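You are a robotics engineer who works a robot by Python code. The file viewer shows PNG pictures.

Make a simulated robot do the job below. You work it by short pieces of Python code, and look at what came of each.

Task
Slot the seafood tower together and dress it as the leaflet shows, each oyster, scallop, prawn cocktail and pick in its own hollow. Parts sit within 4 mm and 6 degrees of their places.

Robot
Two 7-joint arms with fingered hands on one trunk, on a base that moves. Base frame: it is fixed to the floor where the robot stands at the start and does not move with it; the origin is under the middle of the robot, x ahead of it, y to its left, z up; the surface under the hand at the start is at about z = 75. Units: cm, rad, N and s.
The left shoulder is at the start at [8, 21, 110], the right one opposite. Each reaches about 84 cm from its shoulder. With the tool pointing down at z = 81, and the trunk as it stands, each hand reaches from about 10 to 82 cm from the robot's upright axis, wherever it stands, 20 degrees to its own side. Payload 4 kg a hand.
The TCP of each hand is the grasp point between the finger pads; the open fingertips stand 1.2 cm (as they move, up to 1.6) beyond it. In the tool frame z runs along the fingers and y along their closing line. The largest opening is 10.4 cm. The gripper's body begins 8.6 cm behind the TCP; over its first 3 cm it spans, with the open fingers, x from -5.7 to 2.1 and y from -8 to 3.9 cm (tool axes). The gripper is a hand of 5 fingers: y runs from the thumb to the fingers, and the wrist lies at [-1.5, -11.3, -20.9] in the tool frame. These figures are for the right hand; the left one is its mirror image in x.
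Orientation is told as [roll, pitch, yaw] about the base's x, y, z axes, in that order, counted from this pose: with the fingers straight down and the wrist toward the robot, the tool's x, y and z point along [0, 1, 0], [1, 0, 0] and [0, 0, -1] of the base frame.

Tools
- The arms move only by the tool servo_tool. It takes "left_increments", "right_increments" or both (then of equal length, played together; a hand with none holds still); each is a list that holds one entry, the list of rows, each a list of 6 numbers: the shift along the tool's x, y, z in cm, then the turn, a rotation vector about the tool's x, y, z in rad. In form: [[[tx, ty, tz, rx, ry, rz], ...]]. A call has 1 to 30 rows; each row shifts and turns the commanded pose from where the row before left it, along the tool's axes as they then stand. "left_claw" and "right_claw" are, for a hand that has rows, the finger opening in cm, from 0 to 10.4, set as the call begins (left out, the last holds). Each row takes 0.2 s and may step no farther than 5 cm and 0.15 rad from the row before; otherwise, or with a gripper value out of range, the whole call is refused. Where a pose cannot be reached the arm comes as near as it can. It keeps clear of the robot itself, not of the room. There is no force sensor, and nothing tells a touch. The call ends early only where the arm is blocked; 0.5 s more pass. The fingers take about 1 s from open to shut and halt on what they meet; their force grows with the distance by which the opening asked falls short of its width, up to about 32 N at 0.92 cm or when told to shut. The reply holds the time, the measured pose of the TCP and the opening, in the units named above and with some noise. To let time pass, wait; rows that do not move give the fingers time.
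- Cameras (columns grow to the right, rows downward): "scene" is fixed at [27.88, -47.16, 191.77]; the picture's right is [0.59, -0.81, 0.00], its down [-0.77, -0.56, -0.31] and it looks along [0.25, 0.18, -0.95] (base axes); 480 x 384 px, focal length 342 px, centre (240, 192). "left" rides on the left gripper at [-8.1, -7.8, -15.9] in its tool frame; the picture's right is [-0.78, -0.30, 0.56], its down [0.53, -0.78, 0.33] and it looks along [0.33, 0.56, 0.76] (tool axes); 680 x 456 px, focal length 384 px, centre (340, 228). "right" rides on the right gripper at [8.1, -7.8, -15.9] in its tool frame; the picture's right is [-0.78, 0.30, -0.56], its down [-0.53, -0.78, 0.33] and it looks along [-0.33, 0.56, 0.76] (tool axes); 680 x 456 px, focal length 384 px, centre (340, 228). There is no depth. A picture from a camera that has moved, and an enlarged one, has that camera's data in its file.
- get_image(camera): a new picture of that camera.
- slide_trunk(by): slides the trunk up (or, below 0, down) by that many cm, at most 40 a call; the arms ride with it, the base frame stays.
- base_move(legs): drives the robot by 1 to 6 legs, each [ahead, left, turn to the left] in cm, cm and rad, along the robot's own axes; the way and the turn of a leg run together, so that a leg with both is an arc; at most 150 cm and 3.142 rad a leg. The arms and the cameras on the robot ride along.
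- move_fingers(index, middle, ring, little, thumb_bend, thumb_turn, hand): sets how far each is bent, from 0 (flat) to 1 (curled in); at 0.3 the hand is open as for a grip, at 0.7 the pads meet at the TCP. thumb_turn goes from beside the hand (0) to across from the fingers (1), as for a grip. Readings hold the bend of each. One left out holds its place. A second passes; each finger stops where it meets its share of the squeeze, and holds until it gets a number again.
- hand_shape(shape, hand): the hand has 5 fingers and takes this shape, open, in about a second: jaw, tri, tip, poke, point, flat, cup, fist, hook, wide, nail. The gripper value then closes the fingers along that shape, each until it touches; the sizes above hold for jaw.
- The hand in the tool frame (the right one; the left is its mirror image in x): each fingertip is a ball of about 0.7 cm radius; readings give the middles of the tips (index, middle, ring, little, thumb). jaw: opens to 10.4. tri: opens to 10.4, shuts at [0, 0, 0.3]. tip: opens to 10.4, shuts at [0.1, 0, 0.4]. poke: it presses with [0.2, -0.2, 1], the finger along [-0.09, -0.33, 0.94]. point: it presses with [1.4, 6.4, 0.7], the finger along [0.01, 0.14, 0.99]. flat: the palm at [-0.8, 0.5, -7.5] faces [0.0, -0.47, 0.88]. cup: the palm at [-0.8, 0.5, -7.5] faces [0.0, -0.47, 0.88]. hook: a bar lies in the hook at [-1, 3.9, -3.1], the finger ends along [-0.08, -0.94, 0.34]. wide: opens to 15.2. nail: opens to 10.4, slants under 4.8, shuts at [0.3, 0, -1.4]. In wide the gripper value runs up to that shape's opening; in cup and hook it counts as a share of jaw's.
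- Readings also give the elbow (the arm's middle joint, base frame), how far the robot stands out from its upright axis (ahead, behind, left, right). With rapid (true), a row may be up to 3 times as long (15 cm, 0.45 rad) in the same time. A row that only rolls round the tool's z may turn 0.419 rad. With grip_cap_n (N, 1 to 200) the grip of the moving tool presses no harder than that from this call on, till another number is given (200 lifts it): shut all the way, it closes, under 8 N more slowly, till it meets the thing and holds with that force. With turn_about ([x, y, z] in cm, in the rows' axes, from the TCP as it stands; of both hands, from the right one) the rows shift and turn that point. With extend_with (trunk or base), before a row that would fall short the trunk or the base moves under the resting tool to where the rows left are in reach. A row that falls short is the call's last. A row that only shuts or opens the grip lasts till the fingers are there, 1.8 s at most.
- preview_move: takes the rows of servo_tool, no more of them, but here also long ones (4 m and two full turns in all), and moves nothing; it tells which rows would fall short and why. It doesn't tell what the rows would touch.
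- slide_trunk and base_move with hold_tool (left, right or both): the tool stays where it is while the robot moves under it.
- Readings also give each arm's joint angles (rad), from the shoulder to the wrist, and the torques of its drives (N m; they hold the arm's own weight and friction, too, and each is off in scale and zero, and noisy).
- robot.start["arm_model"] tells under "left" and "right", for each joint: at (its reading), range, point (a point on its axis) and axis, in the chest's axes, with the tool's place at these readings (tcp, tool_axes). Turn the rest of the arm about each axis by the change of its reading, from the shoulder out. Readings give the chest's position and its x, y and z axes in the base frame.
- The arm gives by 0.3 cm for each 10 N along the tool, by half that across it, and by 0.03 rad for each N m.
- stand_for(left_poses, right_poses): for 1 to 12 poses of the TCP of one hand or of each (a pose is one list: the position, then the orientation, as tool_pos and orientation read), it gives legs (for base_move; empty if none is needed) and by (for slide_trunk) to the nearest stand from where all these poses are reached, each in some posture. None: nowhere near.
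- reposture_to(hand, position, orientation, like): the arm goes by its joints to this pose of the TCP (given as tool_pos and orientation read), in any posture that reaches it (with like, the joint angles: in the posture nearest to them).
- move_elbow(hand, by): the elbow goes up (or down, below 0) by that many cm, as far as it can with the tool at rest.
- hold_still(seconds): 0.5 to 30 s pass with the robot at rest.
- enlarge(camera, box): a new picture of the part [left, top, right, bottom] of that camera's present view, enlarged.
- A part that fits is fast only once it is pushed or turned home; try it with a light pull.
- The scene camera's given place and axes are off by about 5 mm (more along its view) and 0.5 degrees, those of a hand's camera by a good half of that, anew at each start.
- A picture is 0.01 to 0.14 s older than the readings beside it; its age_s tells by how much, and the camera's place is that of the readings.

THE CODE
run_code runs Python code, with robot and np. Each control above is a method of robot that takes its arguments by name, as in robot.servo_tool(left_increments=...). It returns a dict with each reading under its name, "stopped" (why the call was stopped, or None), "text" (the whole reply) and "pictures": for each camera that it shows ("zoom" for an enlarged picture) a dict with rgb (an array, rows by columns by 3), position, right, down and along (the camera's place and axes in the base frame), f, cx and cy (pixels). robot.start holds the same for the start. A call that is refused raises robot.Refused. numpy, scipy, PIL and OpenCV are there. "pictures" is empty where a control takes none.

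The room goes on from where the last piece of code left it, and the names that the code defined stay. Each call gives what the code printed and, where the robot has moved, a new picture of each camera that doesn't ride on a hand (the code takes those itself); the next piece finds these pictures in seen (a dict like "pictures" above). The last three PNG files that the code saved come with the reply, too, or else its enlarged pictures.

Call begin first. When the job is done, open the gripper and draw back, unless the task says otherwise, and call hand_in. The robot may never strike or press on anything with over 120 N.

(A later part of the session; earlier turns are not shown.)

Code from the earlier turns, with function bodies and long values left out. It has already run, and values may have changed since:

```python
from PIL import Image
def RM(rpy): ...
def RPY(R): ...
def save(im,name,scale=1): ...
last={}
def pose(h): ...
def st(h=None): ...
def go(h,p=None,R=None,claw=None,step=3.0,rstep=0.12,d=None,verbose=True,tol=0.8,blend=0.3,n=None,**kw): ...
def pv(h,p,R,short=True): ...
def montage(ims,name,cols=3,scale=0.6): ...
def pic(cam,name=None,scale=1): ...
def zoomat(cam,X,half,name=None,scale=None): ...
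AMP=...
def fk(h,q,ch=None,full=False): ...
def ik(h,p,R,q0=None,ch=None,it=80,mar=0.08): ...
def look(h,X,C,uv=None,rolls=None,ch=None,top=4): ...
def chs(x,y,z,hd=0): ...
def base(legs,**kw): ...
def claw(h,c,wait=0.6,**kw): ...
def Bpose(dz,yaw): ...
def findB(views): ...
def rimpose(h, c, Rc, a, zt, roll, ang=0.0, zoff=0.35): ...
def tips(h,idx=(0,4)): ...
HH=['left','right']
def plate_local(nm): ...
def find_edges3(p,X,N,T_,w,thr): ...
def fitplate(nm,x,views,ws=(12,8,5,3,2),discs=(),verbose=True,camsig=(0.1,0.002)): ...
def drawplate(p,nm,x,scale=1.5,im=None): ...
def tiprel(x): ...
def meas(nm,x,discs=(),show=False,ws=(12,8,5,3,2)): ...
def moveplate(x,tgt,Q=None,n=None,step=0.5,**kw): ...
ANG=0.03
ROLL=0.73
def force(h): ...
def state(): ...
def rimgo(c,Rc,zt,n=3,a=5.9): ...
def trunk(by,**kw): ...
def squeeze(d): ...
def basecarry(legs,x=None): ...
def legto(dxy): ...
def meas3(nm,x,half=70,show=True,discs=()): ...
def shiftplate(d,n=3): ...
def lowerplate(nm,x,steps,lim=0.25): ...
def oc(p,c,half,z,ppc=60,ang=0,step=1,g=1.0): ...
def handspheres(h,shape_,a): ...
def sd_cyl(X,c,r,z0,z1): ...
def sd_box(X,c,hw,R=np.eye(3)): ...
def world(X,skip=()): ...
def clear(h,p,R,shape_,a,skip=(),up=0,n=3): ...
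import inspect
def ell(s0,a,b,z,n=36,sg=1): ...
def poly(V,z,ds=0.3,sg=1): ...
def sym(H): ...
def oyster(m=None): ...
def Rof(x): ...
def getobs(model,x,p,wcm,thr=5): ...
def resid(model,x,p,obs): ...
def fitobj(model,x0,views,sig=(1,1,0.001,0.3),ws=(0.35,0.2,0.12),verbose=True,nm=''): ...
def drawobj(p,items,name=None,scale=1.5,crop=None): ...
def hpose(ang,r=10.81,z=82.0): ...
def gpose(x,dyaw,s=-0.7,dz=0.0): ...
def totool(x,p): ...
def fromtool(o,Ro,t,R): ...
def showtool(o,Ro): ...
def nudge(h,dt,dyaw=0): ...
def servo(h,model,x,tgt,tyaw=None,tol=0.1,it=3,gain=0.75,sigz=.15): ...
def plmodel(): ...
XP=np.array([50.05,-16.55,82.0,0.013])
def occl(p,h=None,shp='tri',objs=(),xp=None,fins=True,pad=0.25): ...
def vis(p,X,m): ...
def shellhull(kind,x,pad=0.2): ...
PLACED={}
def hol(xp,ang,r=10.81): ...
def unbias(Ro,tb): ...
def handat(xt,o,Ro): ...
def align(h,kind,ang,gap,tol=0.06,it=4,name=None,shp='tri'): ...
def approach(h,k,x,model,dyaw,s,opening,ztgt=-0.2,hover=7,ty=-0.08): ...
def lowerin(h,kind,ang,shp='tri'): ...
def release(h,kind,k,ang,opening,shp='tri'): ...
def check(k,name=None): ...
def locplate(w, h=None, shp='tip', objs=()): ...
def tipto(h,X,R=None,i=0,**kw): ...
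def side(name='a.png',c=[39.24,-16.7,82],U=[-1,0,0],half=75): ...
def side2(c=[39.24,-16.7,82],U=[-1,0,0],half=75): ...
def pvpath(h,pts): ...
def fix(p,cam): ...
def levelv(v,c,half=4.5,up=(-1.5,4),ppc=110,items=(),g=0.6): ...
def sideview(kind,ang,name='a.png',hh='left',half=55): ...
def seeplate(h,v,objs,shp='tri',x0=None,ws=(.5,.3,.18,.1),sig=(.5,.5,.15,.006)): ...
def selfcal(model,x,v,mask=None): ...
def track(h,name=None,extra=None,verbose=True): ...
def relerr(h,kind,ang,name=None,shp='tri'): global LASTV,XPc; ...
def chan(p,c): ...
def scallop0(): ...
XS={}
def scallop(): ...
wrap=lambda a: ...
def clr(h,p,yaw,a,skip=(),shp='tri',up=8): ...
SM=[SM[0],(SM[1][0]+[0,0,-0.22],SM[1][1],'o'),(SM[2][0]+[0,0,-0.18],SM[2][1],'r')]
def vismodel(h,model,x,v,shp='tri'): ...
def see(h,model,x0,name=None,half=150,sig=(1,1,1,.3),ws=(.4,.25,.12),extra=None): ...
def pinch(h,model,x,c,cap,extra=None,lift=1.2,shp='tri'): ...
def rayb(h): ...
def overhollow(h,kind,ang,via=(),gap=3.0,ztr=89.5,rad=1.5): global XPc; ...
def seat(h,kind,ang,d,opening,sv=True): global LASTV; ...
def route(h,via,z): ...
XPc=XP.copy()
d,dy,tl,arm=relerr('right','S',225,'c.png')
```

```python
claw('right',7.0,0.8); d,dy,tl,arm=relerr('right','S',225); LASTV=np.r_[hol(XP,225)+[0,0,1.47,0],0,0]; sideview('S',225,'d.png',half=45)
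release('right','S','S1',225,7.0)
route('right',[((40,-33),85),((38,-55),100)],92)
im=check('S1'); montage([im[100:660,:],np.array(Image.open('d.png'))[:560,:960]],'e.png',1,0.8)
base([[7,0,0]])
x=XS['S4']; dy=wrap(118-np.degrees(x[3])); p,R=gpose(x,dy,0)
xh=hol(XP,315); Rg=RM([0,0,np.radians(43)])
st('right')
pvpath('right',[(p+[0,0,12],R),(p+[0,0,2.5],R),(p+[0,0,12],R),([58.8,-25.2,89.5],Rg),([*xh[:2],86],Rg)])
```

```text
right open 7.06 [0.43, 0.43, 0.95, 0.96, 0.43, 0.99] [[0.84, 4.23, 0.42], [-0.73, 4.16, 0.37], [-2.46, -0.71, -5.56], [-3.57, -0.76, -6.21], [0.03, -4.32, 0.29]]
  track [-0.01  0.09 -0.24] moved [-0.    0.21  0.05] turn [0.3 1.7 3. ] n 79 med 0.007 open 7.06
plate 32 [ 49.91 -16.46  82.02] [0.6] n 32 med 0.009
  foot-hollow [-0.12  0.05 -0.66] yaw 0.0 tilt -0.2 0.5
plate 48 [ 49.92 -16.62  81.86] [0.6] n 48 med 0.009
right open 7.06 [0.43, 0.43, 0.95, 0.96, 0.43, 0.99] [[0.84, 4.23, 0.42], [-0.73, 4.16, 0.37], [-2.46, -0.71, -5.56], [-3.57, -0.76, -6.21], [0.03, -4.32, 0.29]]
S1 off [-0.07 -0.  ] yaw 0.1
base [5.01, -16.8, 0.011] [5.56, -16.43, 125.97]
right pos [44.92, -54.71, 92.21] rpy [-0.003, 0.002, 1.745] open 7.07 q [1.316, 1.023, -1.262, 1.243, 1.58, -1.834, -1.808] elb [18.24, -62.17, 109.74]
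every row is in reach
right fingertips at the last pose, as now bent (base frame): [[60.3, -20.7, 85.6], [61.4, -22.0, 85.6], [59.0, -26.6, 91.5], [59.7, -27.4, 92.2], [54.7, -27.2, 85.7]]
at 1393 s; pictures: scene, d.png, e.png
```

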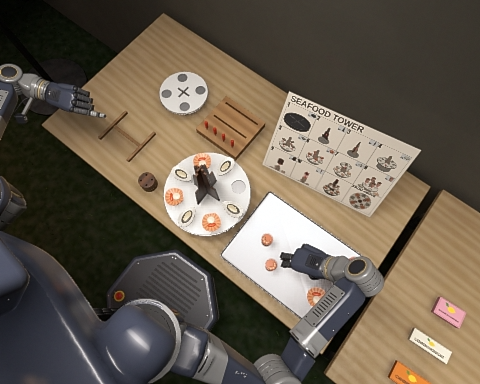

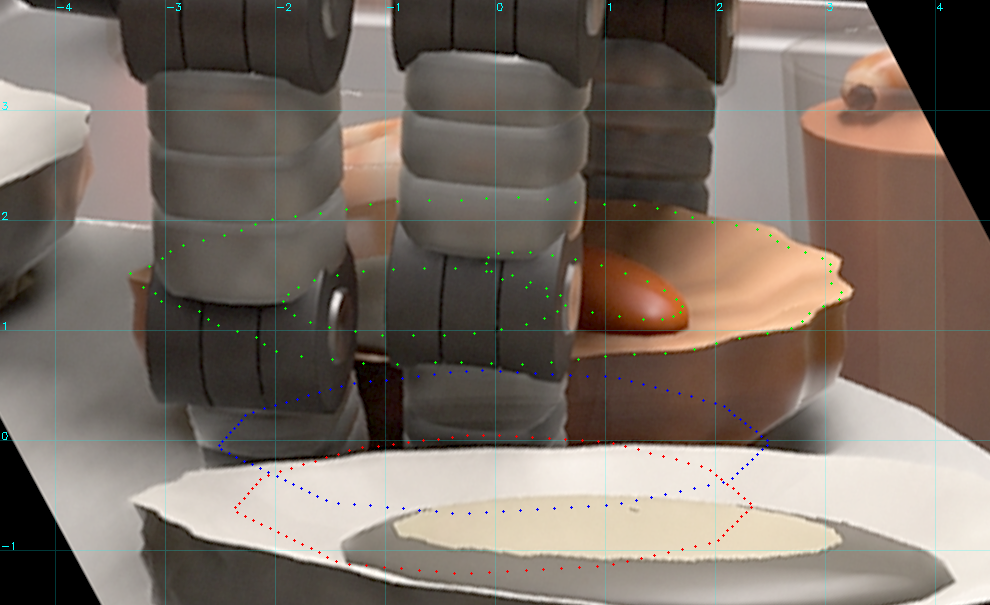

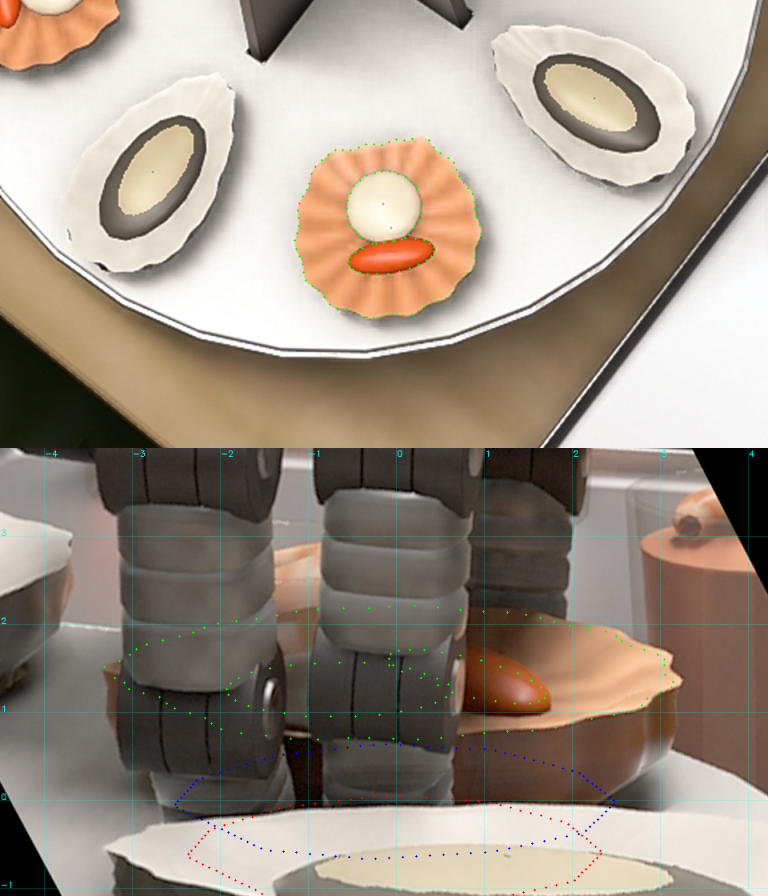

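```python
print(pose('left')[0], pic('left')['position'])
L=look('left',np.array([56,-22,83]),np.array([50,32,100.]),uv=(470,150),top=0); L=[l for l in L if l[0][2]>89]
for l in L[:3]: print(l[0],RPY(l[1]),l[2])
if L and pv('left',L[0][0],L[0][1]): go('left',L[0][0],L[0][1])
go('right',p+[0,0,12],R,claw=7.5)
v,x,o,Ro=approach('right','S4',XS['S4'],SM,dy,0,7.5,ztgt=-0.25)
x=pinch('right',SM,x,5.15,12)
RAYB=rayb('right')
```

```text
[47.47 23.36 97.56] [ 33.24  35.74 101.52]
[59.63 15.31 99.39] [ 0.89 -0.37 -2.15] [ 0.92  1.1  -1.09  0.61  2.2  -1.8  -2.62]
[ 58.6   14.77 100.76] [ 1.04 -0.24 -2.26] [ 0.98  1.05 -1.03  0.75  2.13 -1.81 -2.74]
[60.35 15.88 97.83] [ 0.72 -0.49 -2.02] [ 0.84  1.14 -1.12  0.44  2.23 -1.82 -2.51]
left at [59.65 15.44 99.14] err [ 0.02  0.13 -0.25] rerr [ 0.28 -0.04 -0.17] open 9.09
right at [ 43.62 -65.43  89.34] err [ 0.2  -0.22 -0.01] rerr [ 0.03 -0.31 -0.14] open 7.58
right at [ 43.46 -65.45  84.15] err [ 0.04 -0.24 -0.2 ] rerr [0.18 0.03 0.09] open 7.58
see [ 43.24 -65.03  77.47] [-150.1] n 122 med 0.016
  in tool [-0.    0.45  6.69] yaw 91.8 tilt 0.1 0.2
right at [ 43.33 -64.86  79.61] err [ 0.15 -0.06 -0.34] rerr [0.13 0.02 0.12] open 7.58
see [ 43.23 -65.07  77.37] [-150.4] n 115 med 0.018
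  in tool [ 0.19 -0.15  2.24] yaw 91.5 tilt 0.1 0.2
see [ 43.13 -65.03  77.38] [-150.2] n 98 med 0.021
  in tool [ 0.16 -0.07 -0.06] yaw 91.7 tilt 0.1 0.1
see [ 43.27 -64.95  77.31] [-150.5] n 99 med 0.022
  in tool [ 0.13 -0.11 -0.26] yaw 91.6 tilt 0.2 0.2
see [ 43.28 -64.94  77.3 ] [-150.3] n 98 med 0.021
  in tool [ 0.12 -0.11 -0.25] yaw 91.7 tilt 0.2 0.2
right open 5.34 [0.49, 0.5, 1.0, 1.0, 0.5, 1.0] [[0.88, 3.44, 0.45], [-0.89, 3.44, 0.39], [-2.48, -0.38, -6.52], [-3.71, -0.61, -6.96], [0.15, -3.63, 0.29]]
  track [ 0.16  0.12 -0.28] moved [ 0.04  0.23 -0.03] turn [ 0.3 -0.7  1.3] n 81 med 0.002 open 5.34
  track [ 0.16  0.13 -0.27] moved [ 0.04  0.24 -0.02] turn [ 0.4 -0.7  1.3] n 80 med 0.003 open 5.34
  track [ 0.13  0.12 -0.28] moved [ 0.01  0.23 -0.03] turn [ 0.3 -0.5  1.6] n 80 med 0.002 open 5.35
  track [ 0.11  0.12 -0.28] moved [-0.01  0.23 -0.03] turn [ 0.3 -0.5  1.3] n 80 med 0.002 open 5.35
outline [ 43.22 -64.84  78.64] [-151.5   -0.1   -0.5] n 31 med 0.003
[ 0.01 -0.05  0.11 -0.    0.   -0.  ]
at 1419 s; pictures: scene, c.png, b.png, a.png
```

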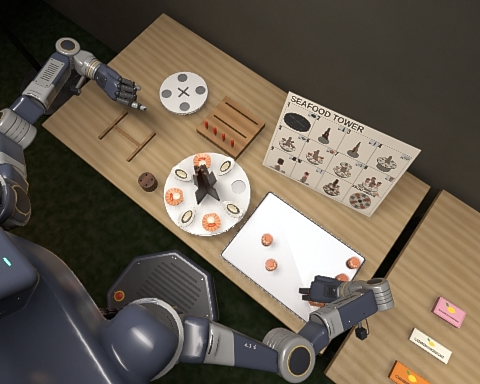

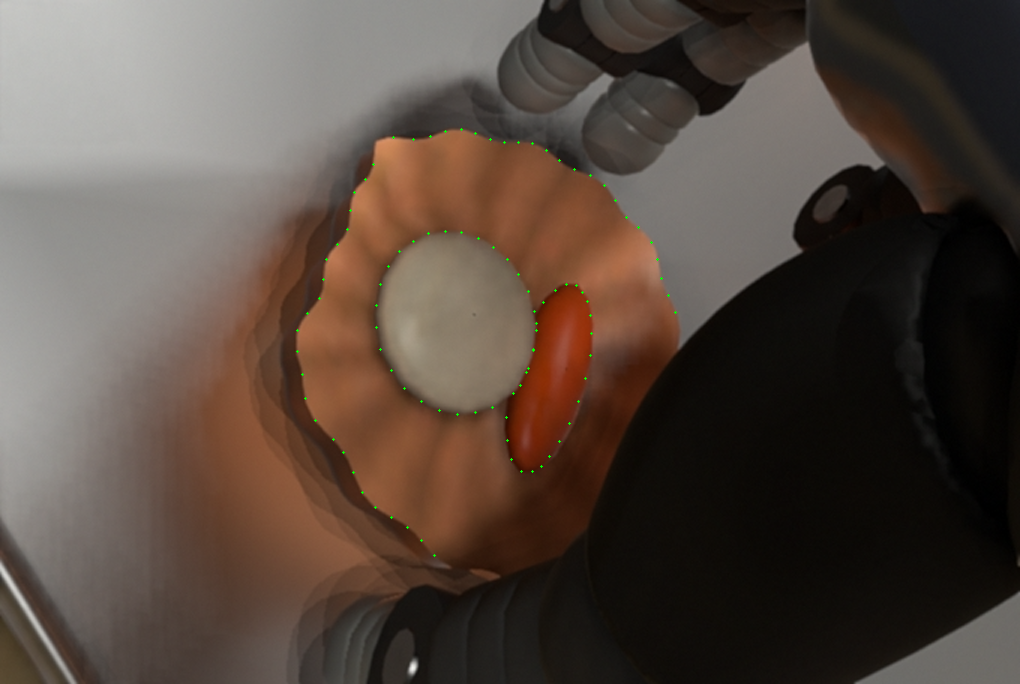

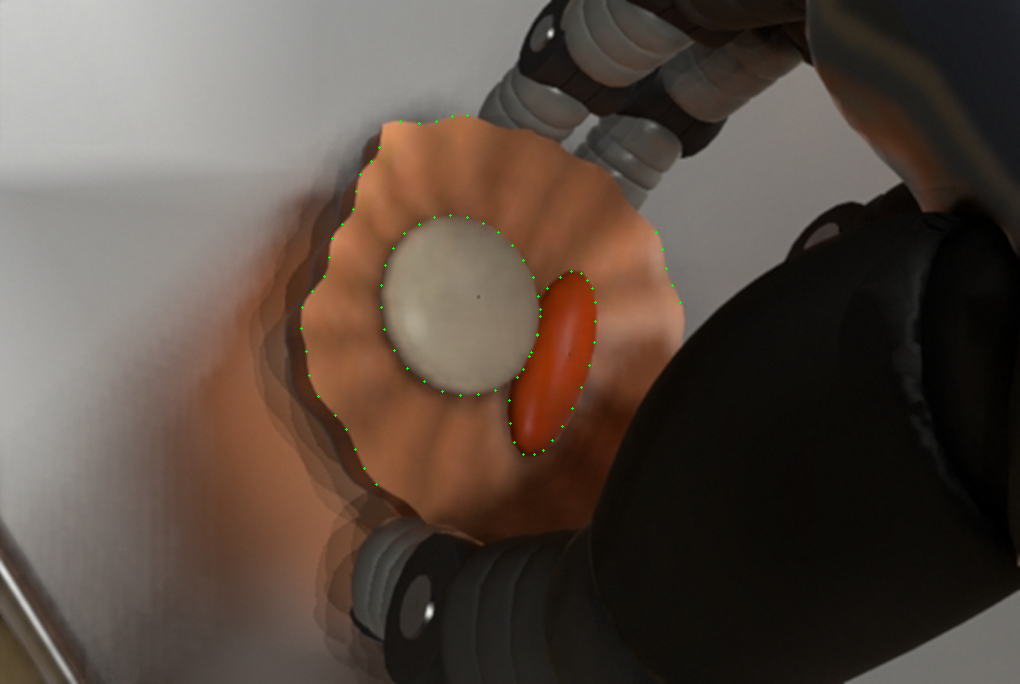

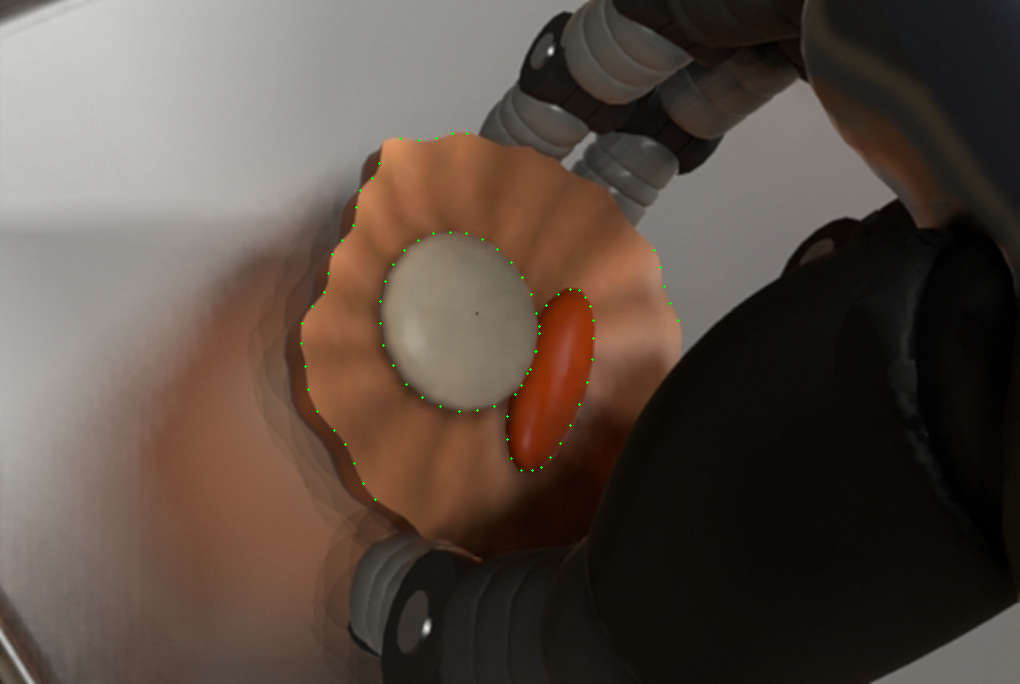

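```python
trunk(2.5)
print(clr('right',[58,-36,89.5],50,3.5,up=0),clr('right',[57.8,-24.1,86],43,3.5,('big',),up=4))
overhollow('right','S',315,via=[((58,-36),50)])
d=align('right','S',315,3,tol=0.1,it=2,name='b.png')
trunk(-(d[2]-0.5))
d,dy,tl,arm=relerr('right','S',315,'c.png')
vl=sideview('S',315,half=45)
```

```text
(7.48, 'big') (2.64, 'O1')
right at [ 58.06 -24.28  86.54] err [ 0.12  0.14 -0.22] rerr [-0.37  0.08  0.11] open 5.36
  track [ 0.1   0.09 -0.29] moved [-0.02  0.2  -0.04] turn [-0.   0.7  1.5] n 77 med 0.005 open 5.36
plate 26 [ 50.01 -16.44  82.06] [0.6] n 25 med 0.006
  foot-hollow [ 0.22 -0.11  2.84] yaw -0.0 tilt 0.7 0.7
  track [ 0.13  0.11 -0.28] moved [ 0.    0.22 -0.04] turn [ 0.1 -0.1  2.1] n 77 med 0.005 open 5.36
plate 25 [ 50.03 -16.48  82.16] [0.5] n 25 med 0.009
  foot-hollow [ 0.03 -0.06  2.85] yaw -0.5 tilt 0.1 0.1
  track [ 0.13  0.11 -0.29] moved [ 0.01  0.21 -0.05] turn [0.1 0.  2.1] n 76 med 0.004 open 5.36
plate 6 [ 49.93 -16.4   82.15] [0.6] n 6 med 0.003
  foot-hollow [ 0.08 -0.1   0.37] yaw -0.6 tilt 0.1 0.1
plate 38 [ 49.84 -16.48  81.91] [0.6] n 35 med 0.008
at 1437 s; pictures: scene, b.png, c.png, a.png
```

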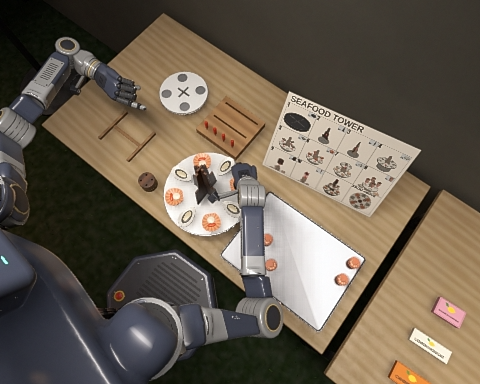

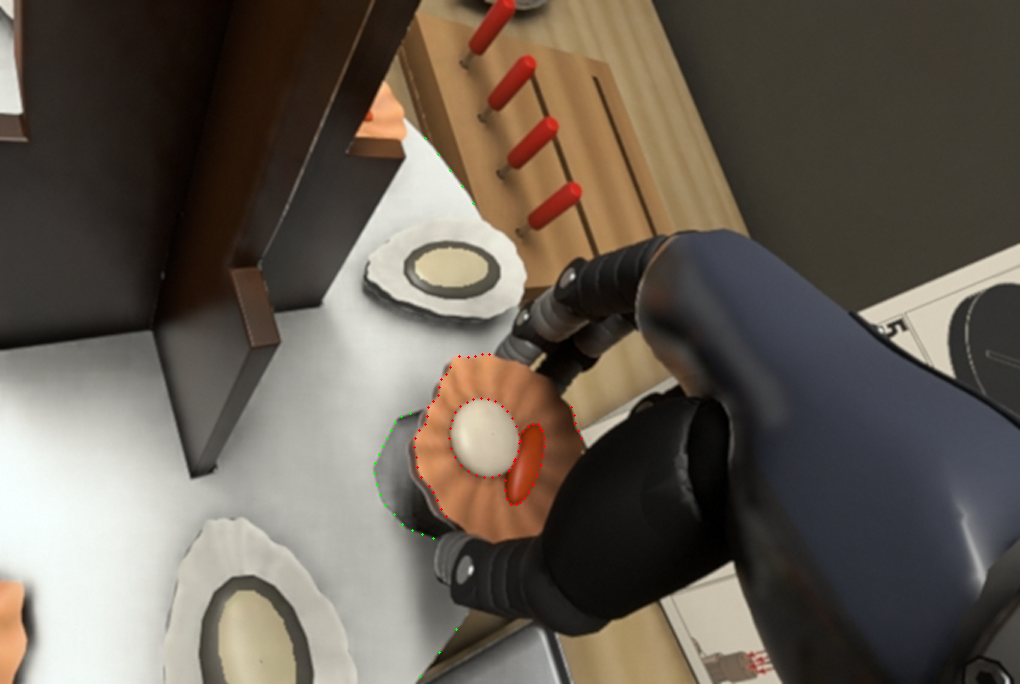

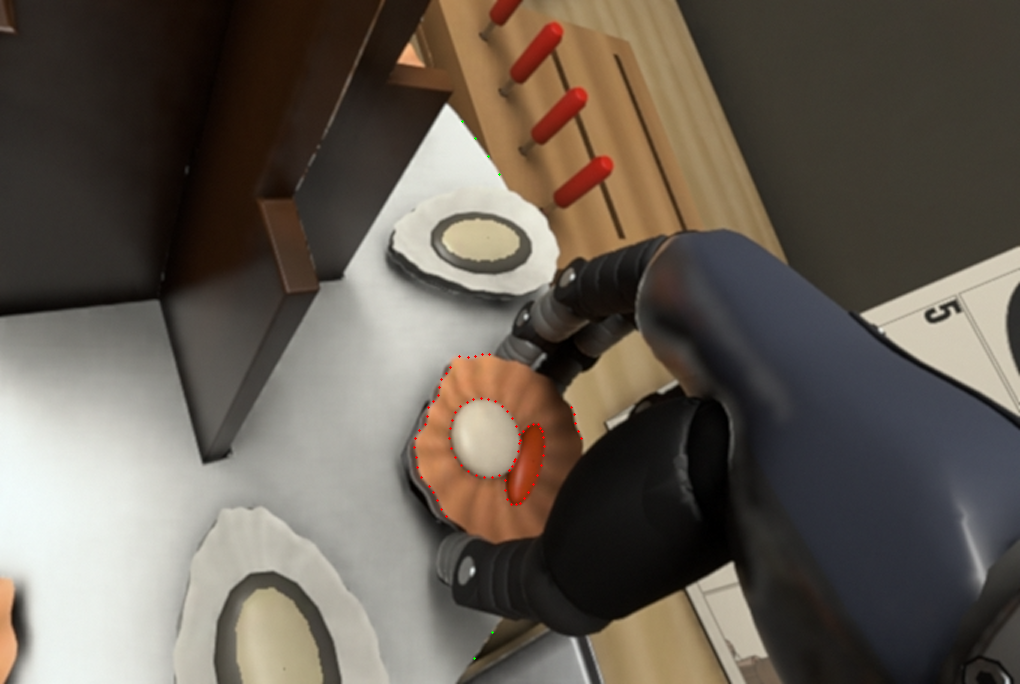

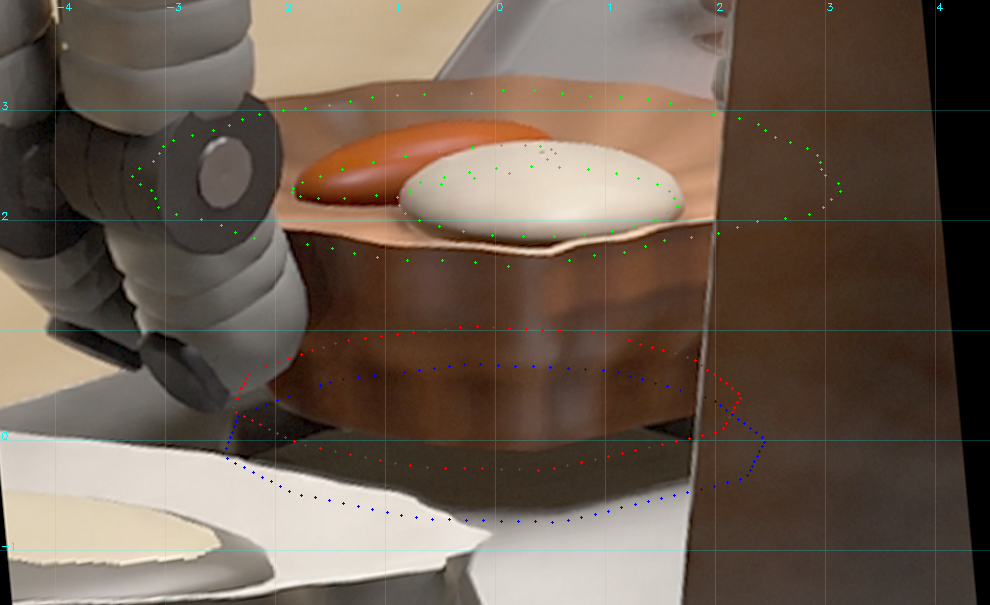

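```python
trunk(-0.55); d,dy,tl,arm=relerr('right','S',315)
trunk(-0.42); d,dy,tl,arm=relerr('right','S',315,'c.png'); sideview('S',315,'a.png',half=45);
```

```text
track [ 0.11  0.1  -0.29] moved [-0.02  0.21 -0.04] turn [ 0.3 -0.1  1.7] n 77 med 0.004 open 5.36
plate 6 [ 49.89 -16.34  82.14] [0.6] n 6 med 0.008
  foot-hollow [ 0.12 -0.05 -0.14] yaw -0.2 tilt -0.1 0.3
  track [ 0.11  0.1  -0.3 ] moved [-0.01  0.2  -0.05] turn [ 0.3 -0.1  1.7] n 78 med 0.005 open 5.36
plate 6 [ 49.93 -16.33  82.14] [0.6] n 6 med 0.01
  foot-hollow [ 0.15 -0.07 -0.56] yaw -0.2 tilt -0.0 0.2
plate 32 [ 49.92 -16.58  82.  ] [0.6] n 31 med 0.007
at 1444 s; pictures: scene, c.png, a.png
```

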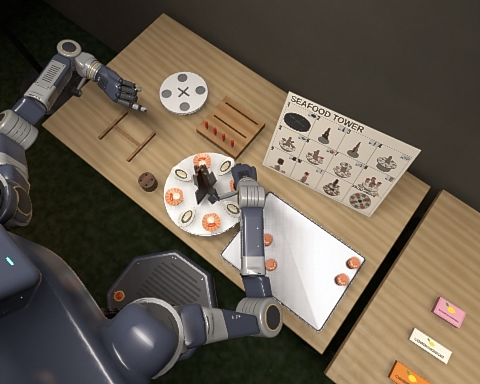

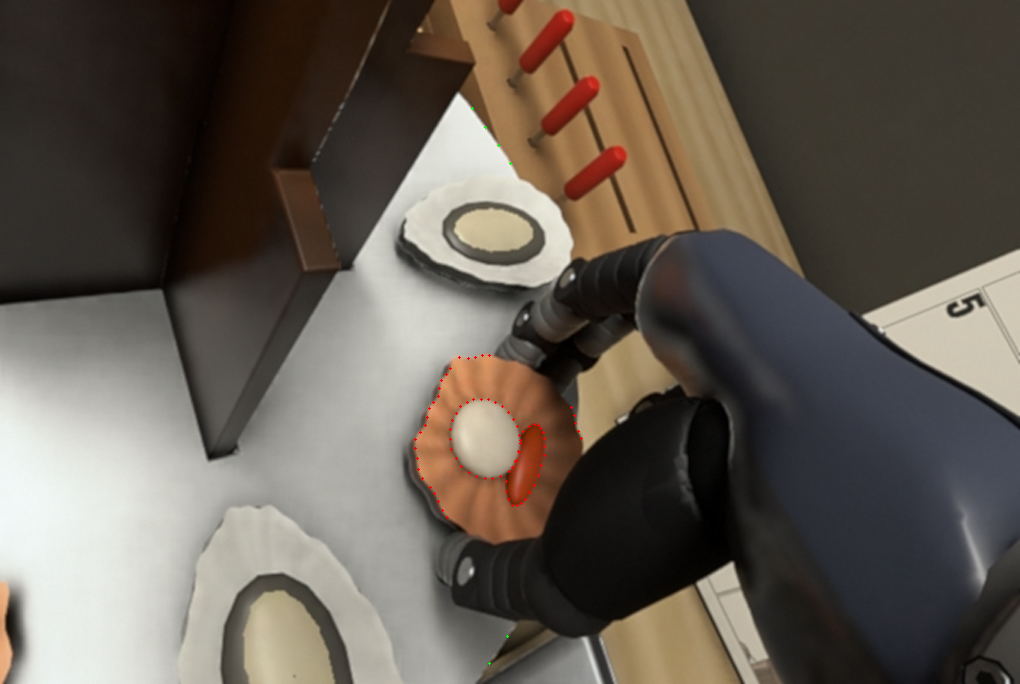

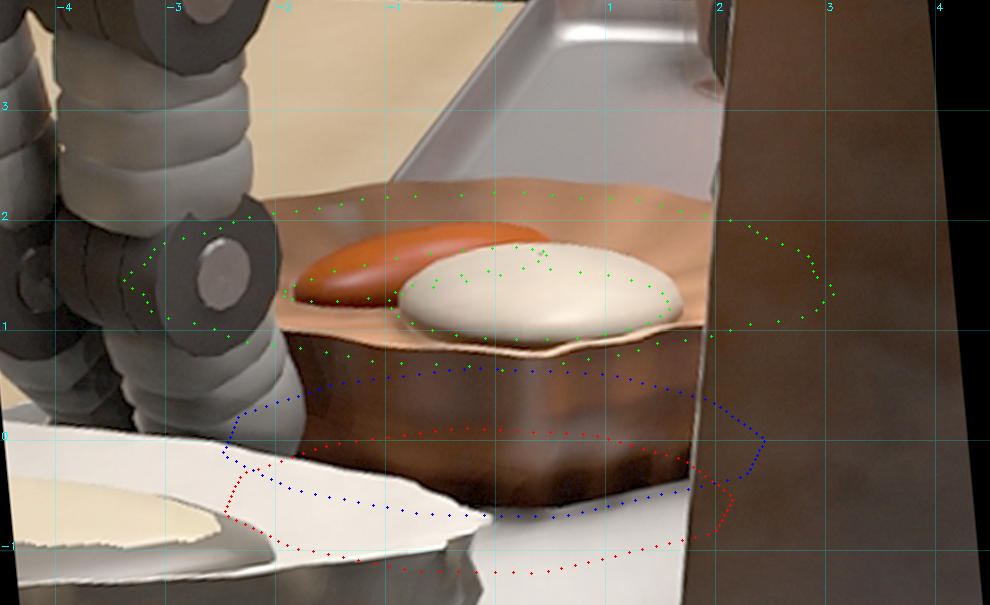

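```python
claw('right',7.0,0.8); LASTV=np.r_[hol(XP,315)+[0,0,1.47,0],0,0]; sideview('S',315,'a.png',half=45)
release('right','S','S4',315,7.0)
route('right',[((58,-38),40),((46,-52),10)],95)
for k in PLACED: check(k)
q=zoomat('scene',[50.07,-16.53,82],62); xp,mod=seeplate(None,q,[]); save(oc(q,[50.07,-16.53],16,83.4,ppc=30,step=5),'b.png')
```

```text
right open 6.99 [0.43, 0.43, 0.95, 0.96, 0.43, 0.99] [[0.8, 4.22, 0.37], [-0.86, 4.17, 0.38], [-2.55, -0.74, -5.49], [-3.59, -0.82, -6.32], [-0.05, -4.36, 0.33]]
plate 33 [ 49.95 -16.61  82.04] [0.6] n 32 med 0.008
right open 6.99 [0.43, 0.43, 0.95, 0.96, 0.43, 0.99] [[0.8, 4.22, 0.37], [-0.86, 4.17, 0.38], [-2.55, -0.74, -5.49], [-3.59, -0.82, -6.32], [-0.05, -4.36, 0.33]]
O3 off [-0.06 -0.02] yaw 2.3
O2 off [ 0.06 -0.02] yaw 1.2
O4 off [-0.06 -0.05] yaw 2.7
O1 off [0.04 0.04] yaw -1.9
S2 off [0.08 0.02] yaw -0.9
S3 off [-0.15  0.06] yaw -1.2
S1 off [-0.07  0.  ] yaw 0.1
S4 off [ 0.11 -0.05] yaw -1.1
plate 82 [ 50.1  -16.52  81.93] [0.7] n 74 med 0.007
at 1462 s; pictures: scene, a.png, b.png
```

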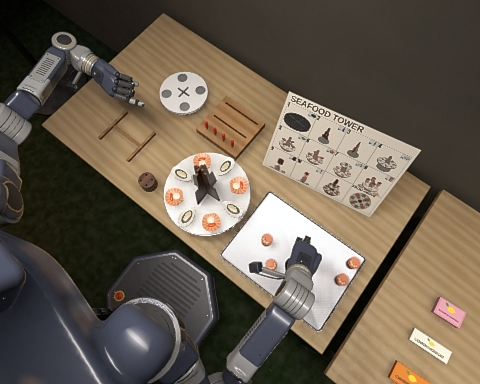

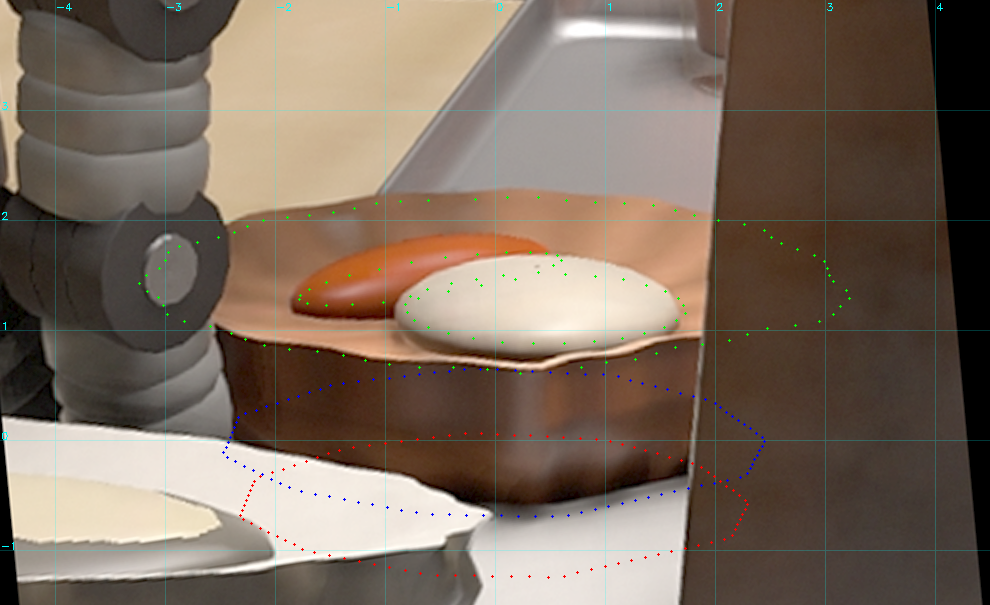

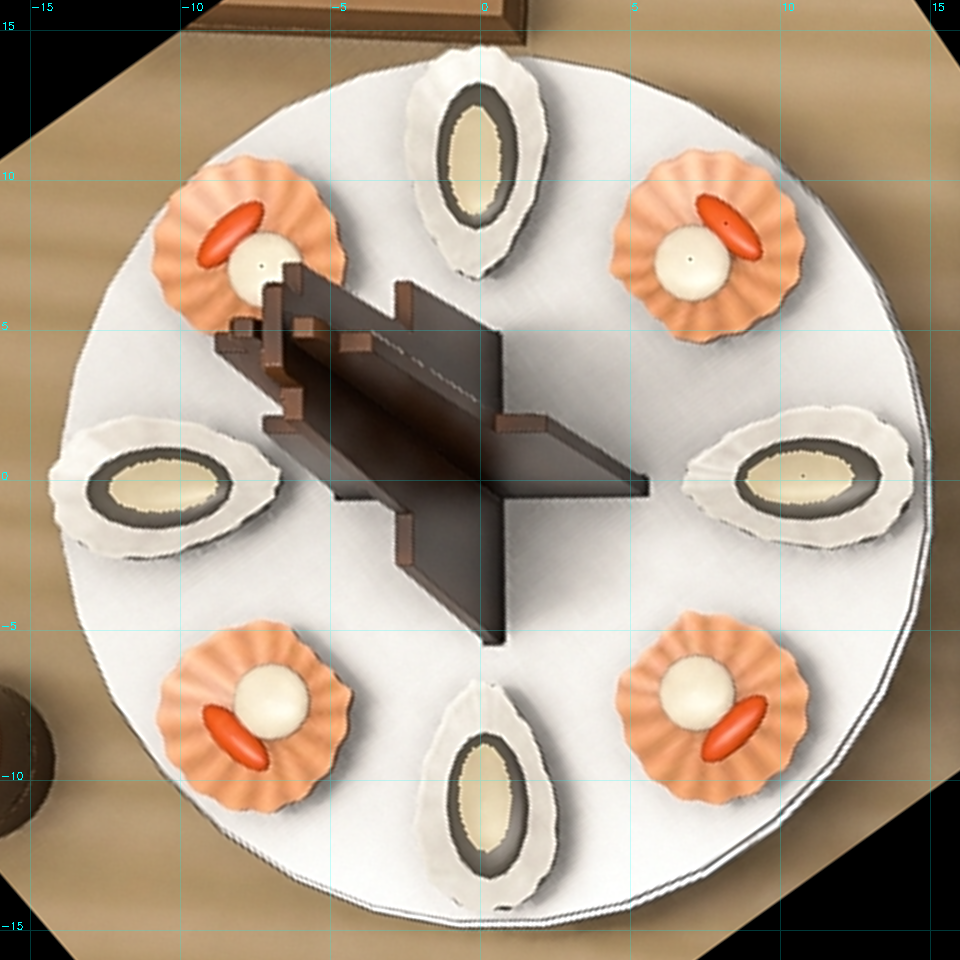

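```python
cs=np.array([78.29,17.19])
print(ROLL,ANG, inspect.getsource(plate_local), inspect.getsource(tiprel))
for roll in (0.73,0.62):
  for ang in (-60,-50,-40,-30,-20,0,20):
    out=[]
    for h in HH:
        c=[]
        for Rc in (11.0,9.9):
            p,R=rimpose(h,cs,Rc,5.9,75.85,roll,np.radians(ang),0.17)
            c.append([t for t in clear(h,p,R,'tip',5.9,skip=('small',),up=6,n=4) if t[1]!='table'][0])
        tb=[t for t in clear(h,p,R,'tip',5.9,n=9) if t[1]=='table']
        out.append((h,c,tb,p.round(0).tolist()))
    print(roll,ang,out)
st()
```

```text
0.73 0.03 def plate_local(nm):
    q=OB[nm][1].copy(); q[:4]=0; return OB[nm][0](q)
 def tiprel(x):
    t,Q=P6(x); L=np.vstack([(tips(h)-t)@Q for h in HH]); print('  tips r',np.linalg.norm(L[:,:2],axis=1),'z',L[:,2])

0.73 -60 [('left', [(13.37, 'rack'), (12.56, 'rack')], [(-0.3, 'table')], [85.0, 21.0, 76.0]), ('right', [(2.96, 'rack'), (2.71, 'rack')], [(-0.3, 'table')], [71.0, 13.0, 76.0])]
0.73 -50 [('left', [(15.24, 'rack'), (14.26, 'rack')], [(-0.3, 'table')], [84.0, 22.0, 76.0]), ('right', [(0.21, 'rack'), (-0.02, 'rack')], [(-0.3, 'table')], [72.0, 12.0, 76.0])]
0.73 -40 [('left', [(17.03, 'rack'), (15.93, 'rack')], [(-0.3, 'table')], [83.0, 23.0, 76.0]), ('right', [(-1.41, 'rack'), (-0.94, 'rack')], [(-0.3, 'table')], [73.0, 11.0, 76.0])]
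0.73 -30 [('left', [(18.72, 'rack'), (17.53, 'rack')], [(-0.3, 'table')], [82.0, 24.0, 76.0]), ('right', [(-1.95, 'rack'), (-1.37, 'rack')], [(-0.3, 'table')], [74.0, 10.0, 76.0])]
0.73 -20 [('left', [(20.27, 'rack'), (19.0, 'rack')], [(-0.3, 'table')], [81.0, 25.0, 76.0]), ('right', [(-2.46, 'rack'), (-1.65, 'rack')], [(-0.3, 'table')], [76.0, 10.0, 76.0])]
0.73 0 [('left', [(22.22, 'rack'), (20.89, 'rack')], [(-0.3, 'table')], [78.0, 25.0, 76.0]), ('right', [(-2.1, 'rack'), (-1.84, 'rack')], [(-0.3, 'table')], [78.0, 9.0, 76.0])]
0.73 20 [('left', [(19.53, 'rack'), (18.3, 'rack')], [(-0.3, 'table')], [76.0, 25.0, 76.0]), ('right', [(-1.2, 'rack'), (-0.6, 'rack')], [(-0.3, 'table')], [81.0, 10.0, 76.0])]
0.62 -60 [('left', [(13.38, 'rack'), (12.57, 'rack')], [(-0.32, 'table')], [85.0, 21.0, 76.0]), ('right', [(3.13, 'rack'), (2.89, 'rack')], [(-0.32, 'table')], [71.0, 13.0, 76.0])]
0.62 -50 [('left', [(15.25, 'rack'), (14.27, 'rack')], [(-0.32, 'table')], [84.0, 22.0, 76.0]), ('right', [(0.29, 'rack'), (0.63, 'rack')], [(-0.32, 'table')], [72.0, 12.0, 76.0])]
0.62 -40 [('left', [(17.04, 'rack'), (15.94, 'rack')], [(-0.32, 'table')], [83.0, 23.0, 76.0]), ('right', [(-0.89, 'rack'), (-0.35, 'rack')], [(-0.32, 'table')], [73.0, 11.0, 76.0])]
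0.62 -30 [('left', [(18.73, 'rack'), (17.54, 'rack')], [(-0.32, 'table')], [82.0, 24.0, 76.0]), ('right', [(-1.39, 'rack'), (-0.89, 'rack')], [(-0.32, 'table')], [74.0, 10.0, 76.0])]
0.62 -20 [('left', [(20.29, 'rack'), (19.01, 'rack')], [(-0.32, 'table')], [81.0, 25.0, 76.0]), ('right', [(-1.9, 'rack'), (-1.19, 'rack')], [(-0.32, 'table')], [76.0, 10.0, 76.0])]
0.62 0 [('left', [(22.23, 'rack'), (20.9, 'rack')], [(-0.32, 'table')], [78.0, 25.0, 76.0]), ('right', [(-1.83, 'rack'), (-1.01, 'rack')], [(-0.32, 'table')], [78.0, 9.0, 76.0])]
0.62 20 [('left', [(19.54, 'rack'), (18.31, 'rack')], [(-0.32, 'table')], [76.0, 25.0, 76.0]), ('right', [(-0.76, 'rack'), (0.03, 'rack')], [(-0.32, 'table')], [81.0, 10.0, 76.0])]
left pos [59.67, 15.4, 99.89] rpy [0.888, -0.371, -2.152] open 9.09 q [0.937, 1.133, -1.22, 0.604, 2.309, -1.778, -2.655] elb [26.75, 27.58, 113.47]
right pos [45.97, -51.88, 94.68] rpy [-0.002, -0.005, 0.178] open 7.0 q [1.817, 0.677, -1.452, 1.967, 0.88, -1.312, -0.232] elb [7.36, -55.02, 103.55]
at 1462 s; pictures: none, as the robot has not moved
```

```python
for roll in (0.73,0.62):
  for ang in (0,15):
    print(roll,ang,[(dy,[[t for t in clear('right',*rimpose('right',cs+[0,dy],Rc,5.9,75.85,roll,np.radians(ang),0.17),'tip',5.9,skip=('small',),up=6,n=4) if t[1]!='table'][0][0] for Rc in (11.0,9.9)]) for dy in (2,3,4,5)])
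L=look('left',np.array([78,17,76]),np.array([38,22,88.]),uv=(470,150),top=0); L=[l for l in L if l[0][2]>80.5]
for l in L[:5]: print(l[0],RPY(l[1]),l[2],clear('left',l[0],l[1],'tip',5.3))
v=zoomat('scene',[78.29,13,77.4],55); save(oc(v,[78.29,13],15,77.41,ppc=32,step=2),'a.png')
```

```text
0.73 0 [(2, [-1.86, -1.78]), (3, [-1.86, -1.26]), (4, [-1.47, -0.75]), (5, [-0.77, -0.56])]
0.73 15 [(2, [-0.58, 0.09]), (3, [0.01, 0.59]), (4, [0.45, 0.88]), (5, [0.98, 0.84])]
0.62 0 [(2, [-0.9, -0.45]), (3, [-0.61, 0.17]), (4, [-0.05, 0.8]), (5, [0.67, 1.17])]
0.62 15 [(2, [0.24, 1.15]), (3, [0.99, 1.65]), (4, [1.5, 1.63]), (5, [1.83, 1.73])]
[54.83 28.85 81.58] [ 0.15 -0.67 -0.21] [ 1.2   0.22 -0.38  1.1   1.54 -0.91 -1.85] [(2.04, 'table'), (13.47, 'small'), (15.13, 'cap')]
[55.36 28.94 83.3 ] [ 0.39 -0.63 -0.41] [ 1.2   0.21 -0.39  1.17  1.5  -0.91 -1.97] [(3.92, 'table'), (13.77, 'small'), (15.09, 'cap')]
[55.84 28.66 85.02] [ 0.61 -0.56 -0.59] [ 1.19  0.19 -0.4   1.25  1.46 -0.91 -2.1 ] [(5.97, 'table'), (14.11, 'small'), (15.07, 'cap')]
[56.25 28.04 86.66] [ 0.79 -0.46 -0.74] [ 1.19  0.16 -0.42  1.32  1.41 -0.91 -2.23] [(8.09, 'table'), (14.47, 'small'), (15.08, 'cap')]
[56.59 27.1  88.16] [ 0.96 -0.34 -0.86] [ 1.2   0.13 -0.45  1.39  1.37 -0.9  -2.38] [(10.21, 'table'), (14.79, 'small'), (15.11, 'cap')]
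at 1464 s; pictures: a.png
```

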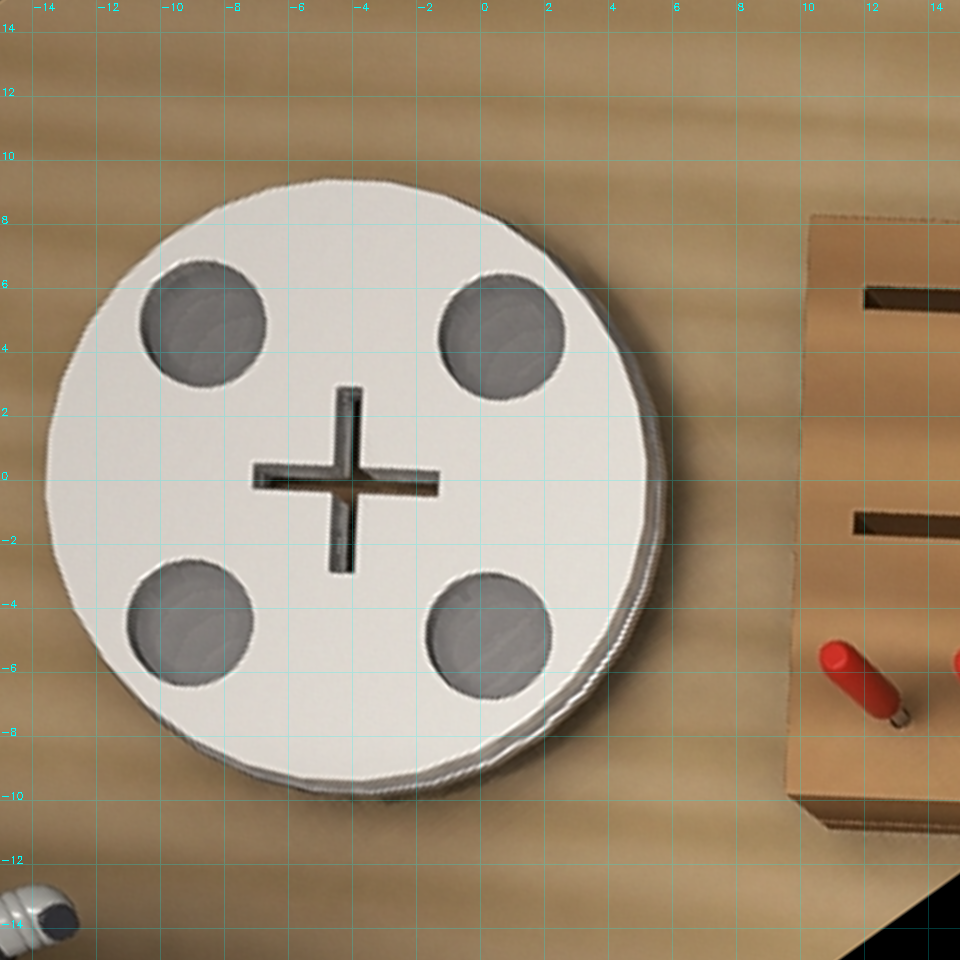

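```python
print({h:(AMP[h][0] if False else None) for h in HH}, last['chest position'], fk('left',last['left_joint angles'],full=True)[2][1])
Q0={'left':[[0.9,0.9,-1.0,0.6,1.5,-1.0,0],[1.2,1.2,-1.5,0.8,1.9,-0.8,0.3],[0.5,0.5,0,0.8,0,-1,0]],'right':[[1.2,0.9,-1.2,1.6,1.3,-1.0,0],[1.0,0.5,-0.5,1.8,0.5,-1.2,0.5],[1.4,1.2,-1.8,1.6,1.5,-0.5,0.5]]}
def best(h,p,R,ch):
    r=[ik(h,p,R,q0,ch,it=50) for q0 in Q0[h]]; r=[t for t in r if t[1]<0.005]
    return min(r,key=lambda t:t[2]) if r else None
for bx,by,hd in [(13,22,0),(13,22,-0.3),(13,22,-0.6),(15,26,-0.3),(15,26,-0.6),(17,22,-0.5)]:
    ch=chs(bx,by,112,hd); o=[]
    for a in (-55,-40,-25,-10):
        r=best('left',*rimpose('left',cs,11.0,5.9,75.85,0.7,np.radians(a),0.17),ch); o.append((a,None if r is None else (round(r[2],2),round(r[0][3],2))))
    r=best('right',*rimpose('right',cs,11.0,5.9,75.85,0.7,np.radians(-56),0.17),ch)
    print((bx,by,hd),o,'R',None if r is None else (round(r[2],2),r[0].round(2),r[3][3].round(0)))
```

```text
{'left': None, 'right': None} [5.44, -16.38, 126.81] [ 12.88   4.91 126.78]
(13, 22, 0) [(-55, None), (-40, None), (-25, None), (-10, (np.float64(0.5), np.float64(0.74)))] R (np.float64(0.61), array([ 0.21,  0.27, -0.71,  1.58, -0.49, -1.14,  1.82]), array([27., -1., 83.]))
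(13, 22, -0.3) [(-55, None), (-40, None), (-25, (np.float64(0.53), np.float64(0.65))), (-10, (np.float64(0.47), np.float64(1.09)))] R (np.float64(0.63), array([-0.2 ,  0.5 , -0.67,  1.31, -0.4 , -1.1 ,  1.9 ]), array([27., -3., 85.]))
(13, 22, -0.6) [(-55, None), (-40, (np.float64(0.71), np.float64(0.4))), (-25, (np.float64(0.62), np.float64(0.93))), (-10, (np.float64(0.65), np.float64(1.29)))] R (np.float64(0.64), array([-0.55,  0.71, -0.67,  1.01, -0.3 , -0.99,  1.93]), array([26., -2., 88.]))
(15, 26, -0.3) [(-55, None), (-40, None), (-25, (np.float64(0.51), np.float64(0.81))), (-10, (np.float64(0.46), np.float64(1.2)))] R (np.float64(0.6), array([-0.01,  0.41, -0.75,  1.44, -0.37, -1.08,  1.8 ]), array([26., -1., 84.]))
(15, 26, -0.6) [(-55, None), (-40, (np.float64(0.6), np.float64(0.64))), (-25, (np.float64(0.62), np.float64(1.07))), (-10, (np.float64(0.63), np.float64(1.4)))] R (np.float64(0.62), array([-0.38,  0.63, -0.74,  1.16, -0.26, -0.99,  1.86]), array([26., -1., 87.]))
(17, 22, -0.5) [(-55, None), (-40, (np.float64(0.62), np.float64(0.67))), (-25, (np.float64(0.6), np.float64(1.09))), (-10, (np.float64(0.64), np.float64(1.41)))] R (np.float64(0.64), array([-0.36,  0.53, -0.74,  1.3 , -0.37, -1.11,  1.92]), array([28., -3., 85.]))
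at 1464 s; pictures: none, as the robot has not moved
```

```python
go('left',[45,28,103],RM([0.3,-0.3,-1.2]))
L=look('left',np.array([8,-16,75]),np.array([22,42,108.]),uv=(470,200),top=4)
L2=look('left',np.array([40,42,30]),np.array([15,25,92.]),uv=(470,200),top=4)
for l in L[:2]+L2[:2]: pv('left',l[0],l[1],short=False)
```

```text
left at [ 44.72  28.01 102.67] err [-0.28  0.01 -0.33] rerr [-0.14 -0.11  0.19] open 9.09
0.98 tcp [15.54 30.89 93.64] rpy [-1.29  0.55 -0.56] q [ 1.75  1.37 -2.27  0.83  2.38 -1.87 -0.83] elb [  5.47  33.67 121.94] wr [ 20.15  52.18 103.34]
0.99 tcp [16.96 30.84 93.11] rpy [-1.22  0.38 -0.63] q [ 1.71  1.34 -2.24  0.8   2.39 -1.9  -1.  ] elb [  6.66  33.78 121.07] wr [ 21.98  52.06 102.76]
1.0 tcp [18.43 30.64 92.84] rpy [-1.14  0.22 -0.7 ] q [ 1.67  1.32 -2.22  0.78  2.41 -1.92 -1.16] elb [  7.78  33.9  120.59] wr [ 23.86  51.75 102.51]
1.0 tcp [25.75 25.43 98.9 ] rpy [ 0.02 -0.55 -1.86] q [ 1.61  1.54 -2.17  1.19  2.59 -1.93 -2.44] elb [  9.46  34.79 127.01] wr [ 32.6   44.96 110.74]
0.71 tcp [14.46 29.01 73.16] rpy [-0.4   0.22  1.41] q [ 1.14 -0.31  0.6   1.6   0.71 -1.07 -0.39] elb [ 9.46 -5.54 98.8 ] wr [ 3.89 23.59 93.83]
0.71 tcp [14.8  27.56 72.9 ] rpy [-0.46  0.28  1.57] q [ 1.15 -0.39  0.55  1.63  0.71 -1.01 -0.16] elb [ 8.65 -7.35 99.66] wr [ 4.23 21.74 93.46]
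0.71 tcp [14.39 30.47 73.53] rpy [-0.33  0.16  1.24] q [ 1.14 -0.24  0.63  1.58  0.69 -1.14 -0.6 ] elb [10.31 -3.7  98.1 ] wr [ 3.91 25.44 94.35]
0.71 tcp [15.41 26.19 72.77] rpy [-0.5   0.36  1.74] q [ 1.16 -0.45  0.5   1.66  0.69 -0.95  0.08] elb [  7.93  -9.04 100.61] wr [ 4.91 19.96 93.25]
left [15.54 30.89 93.64] [-1.29  0.55 -0.56] every row is in reach
left fingertips at the last pose, as now bent (base frame): [[19.6, 28.1, 90.4], [18.0, 35.0, 94.1], [17.9, 36.6, 93.1], [17.9, 37.6, 92.4], [11.2, 33.5, 96.4]]
left [16.96 30.84 93.11] [-1.22  0.38 -0.63] every row is in reach
left fingertips at the last pose, as now bent (base frame): [[21.2, 27.6, 90.7], [19.6, 34.7, 93.8], [19.9, 36.3, 92.8], [20.1, 37.3, 92.0], [12.4, 34.0, 95.0]]
left [14.46 29.01 73.16] [-0.4   0.22  1.41] every row is in reach
left fingertips at the last pose, as now bent (base frame): [[15.4, 34.5, 71.5], [12.0, 29.9, 76.9], [10.0, 30.0, 77.2], [8.8, 30.1, 77.3], [13.5, 23.3, 74.1]]
left [14.8  27.56 72.9 ] [-0.46  0.28  1.57] every row is in reach
left fingertips at the last pose, as now bent (base frame): [[14.9, 33.1, 70.9], [12.0, 28.3, 76.5], [10.1, 28.0, 76.6], [8.8, 27.9, 76.7], [14.8, 21.9, 74.3]]
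at 1471 s; pictures: scene
```

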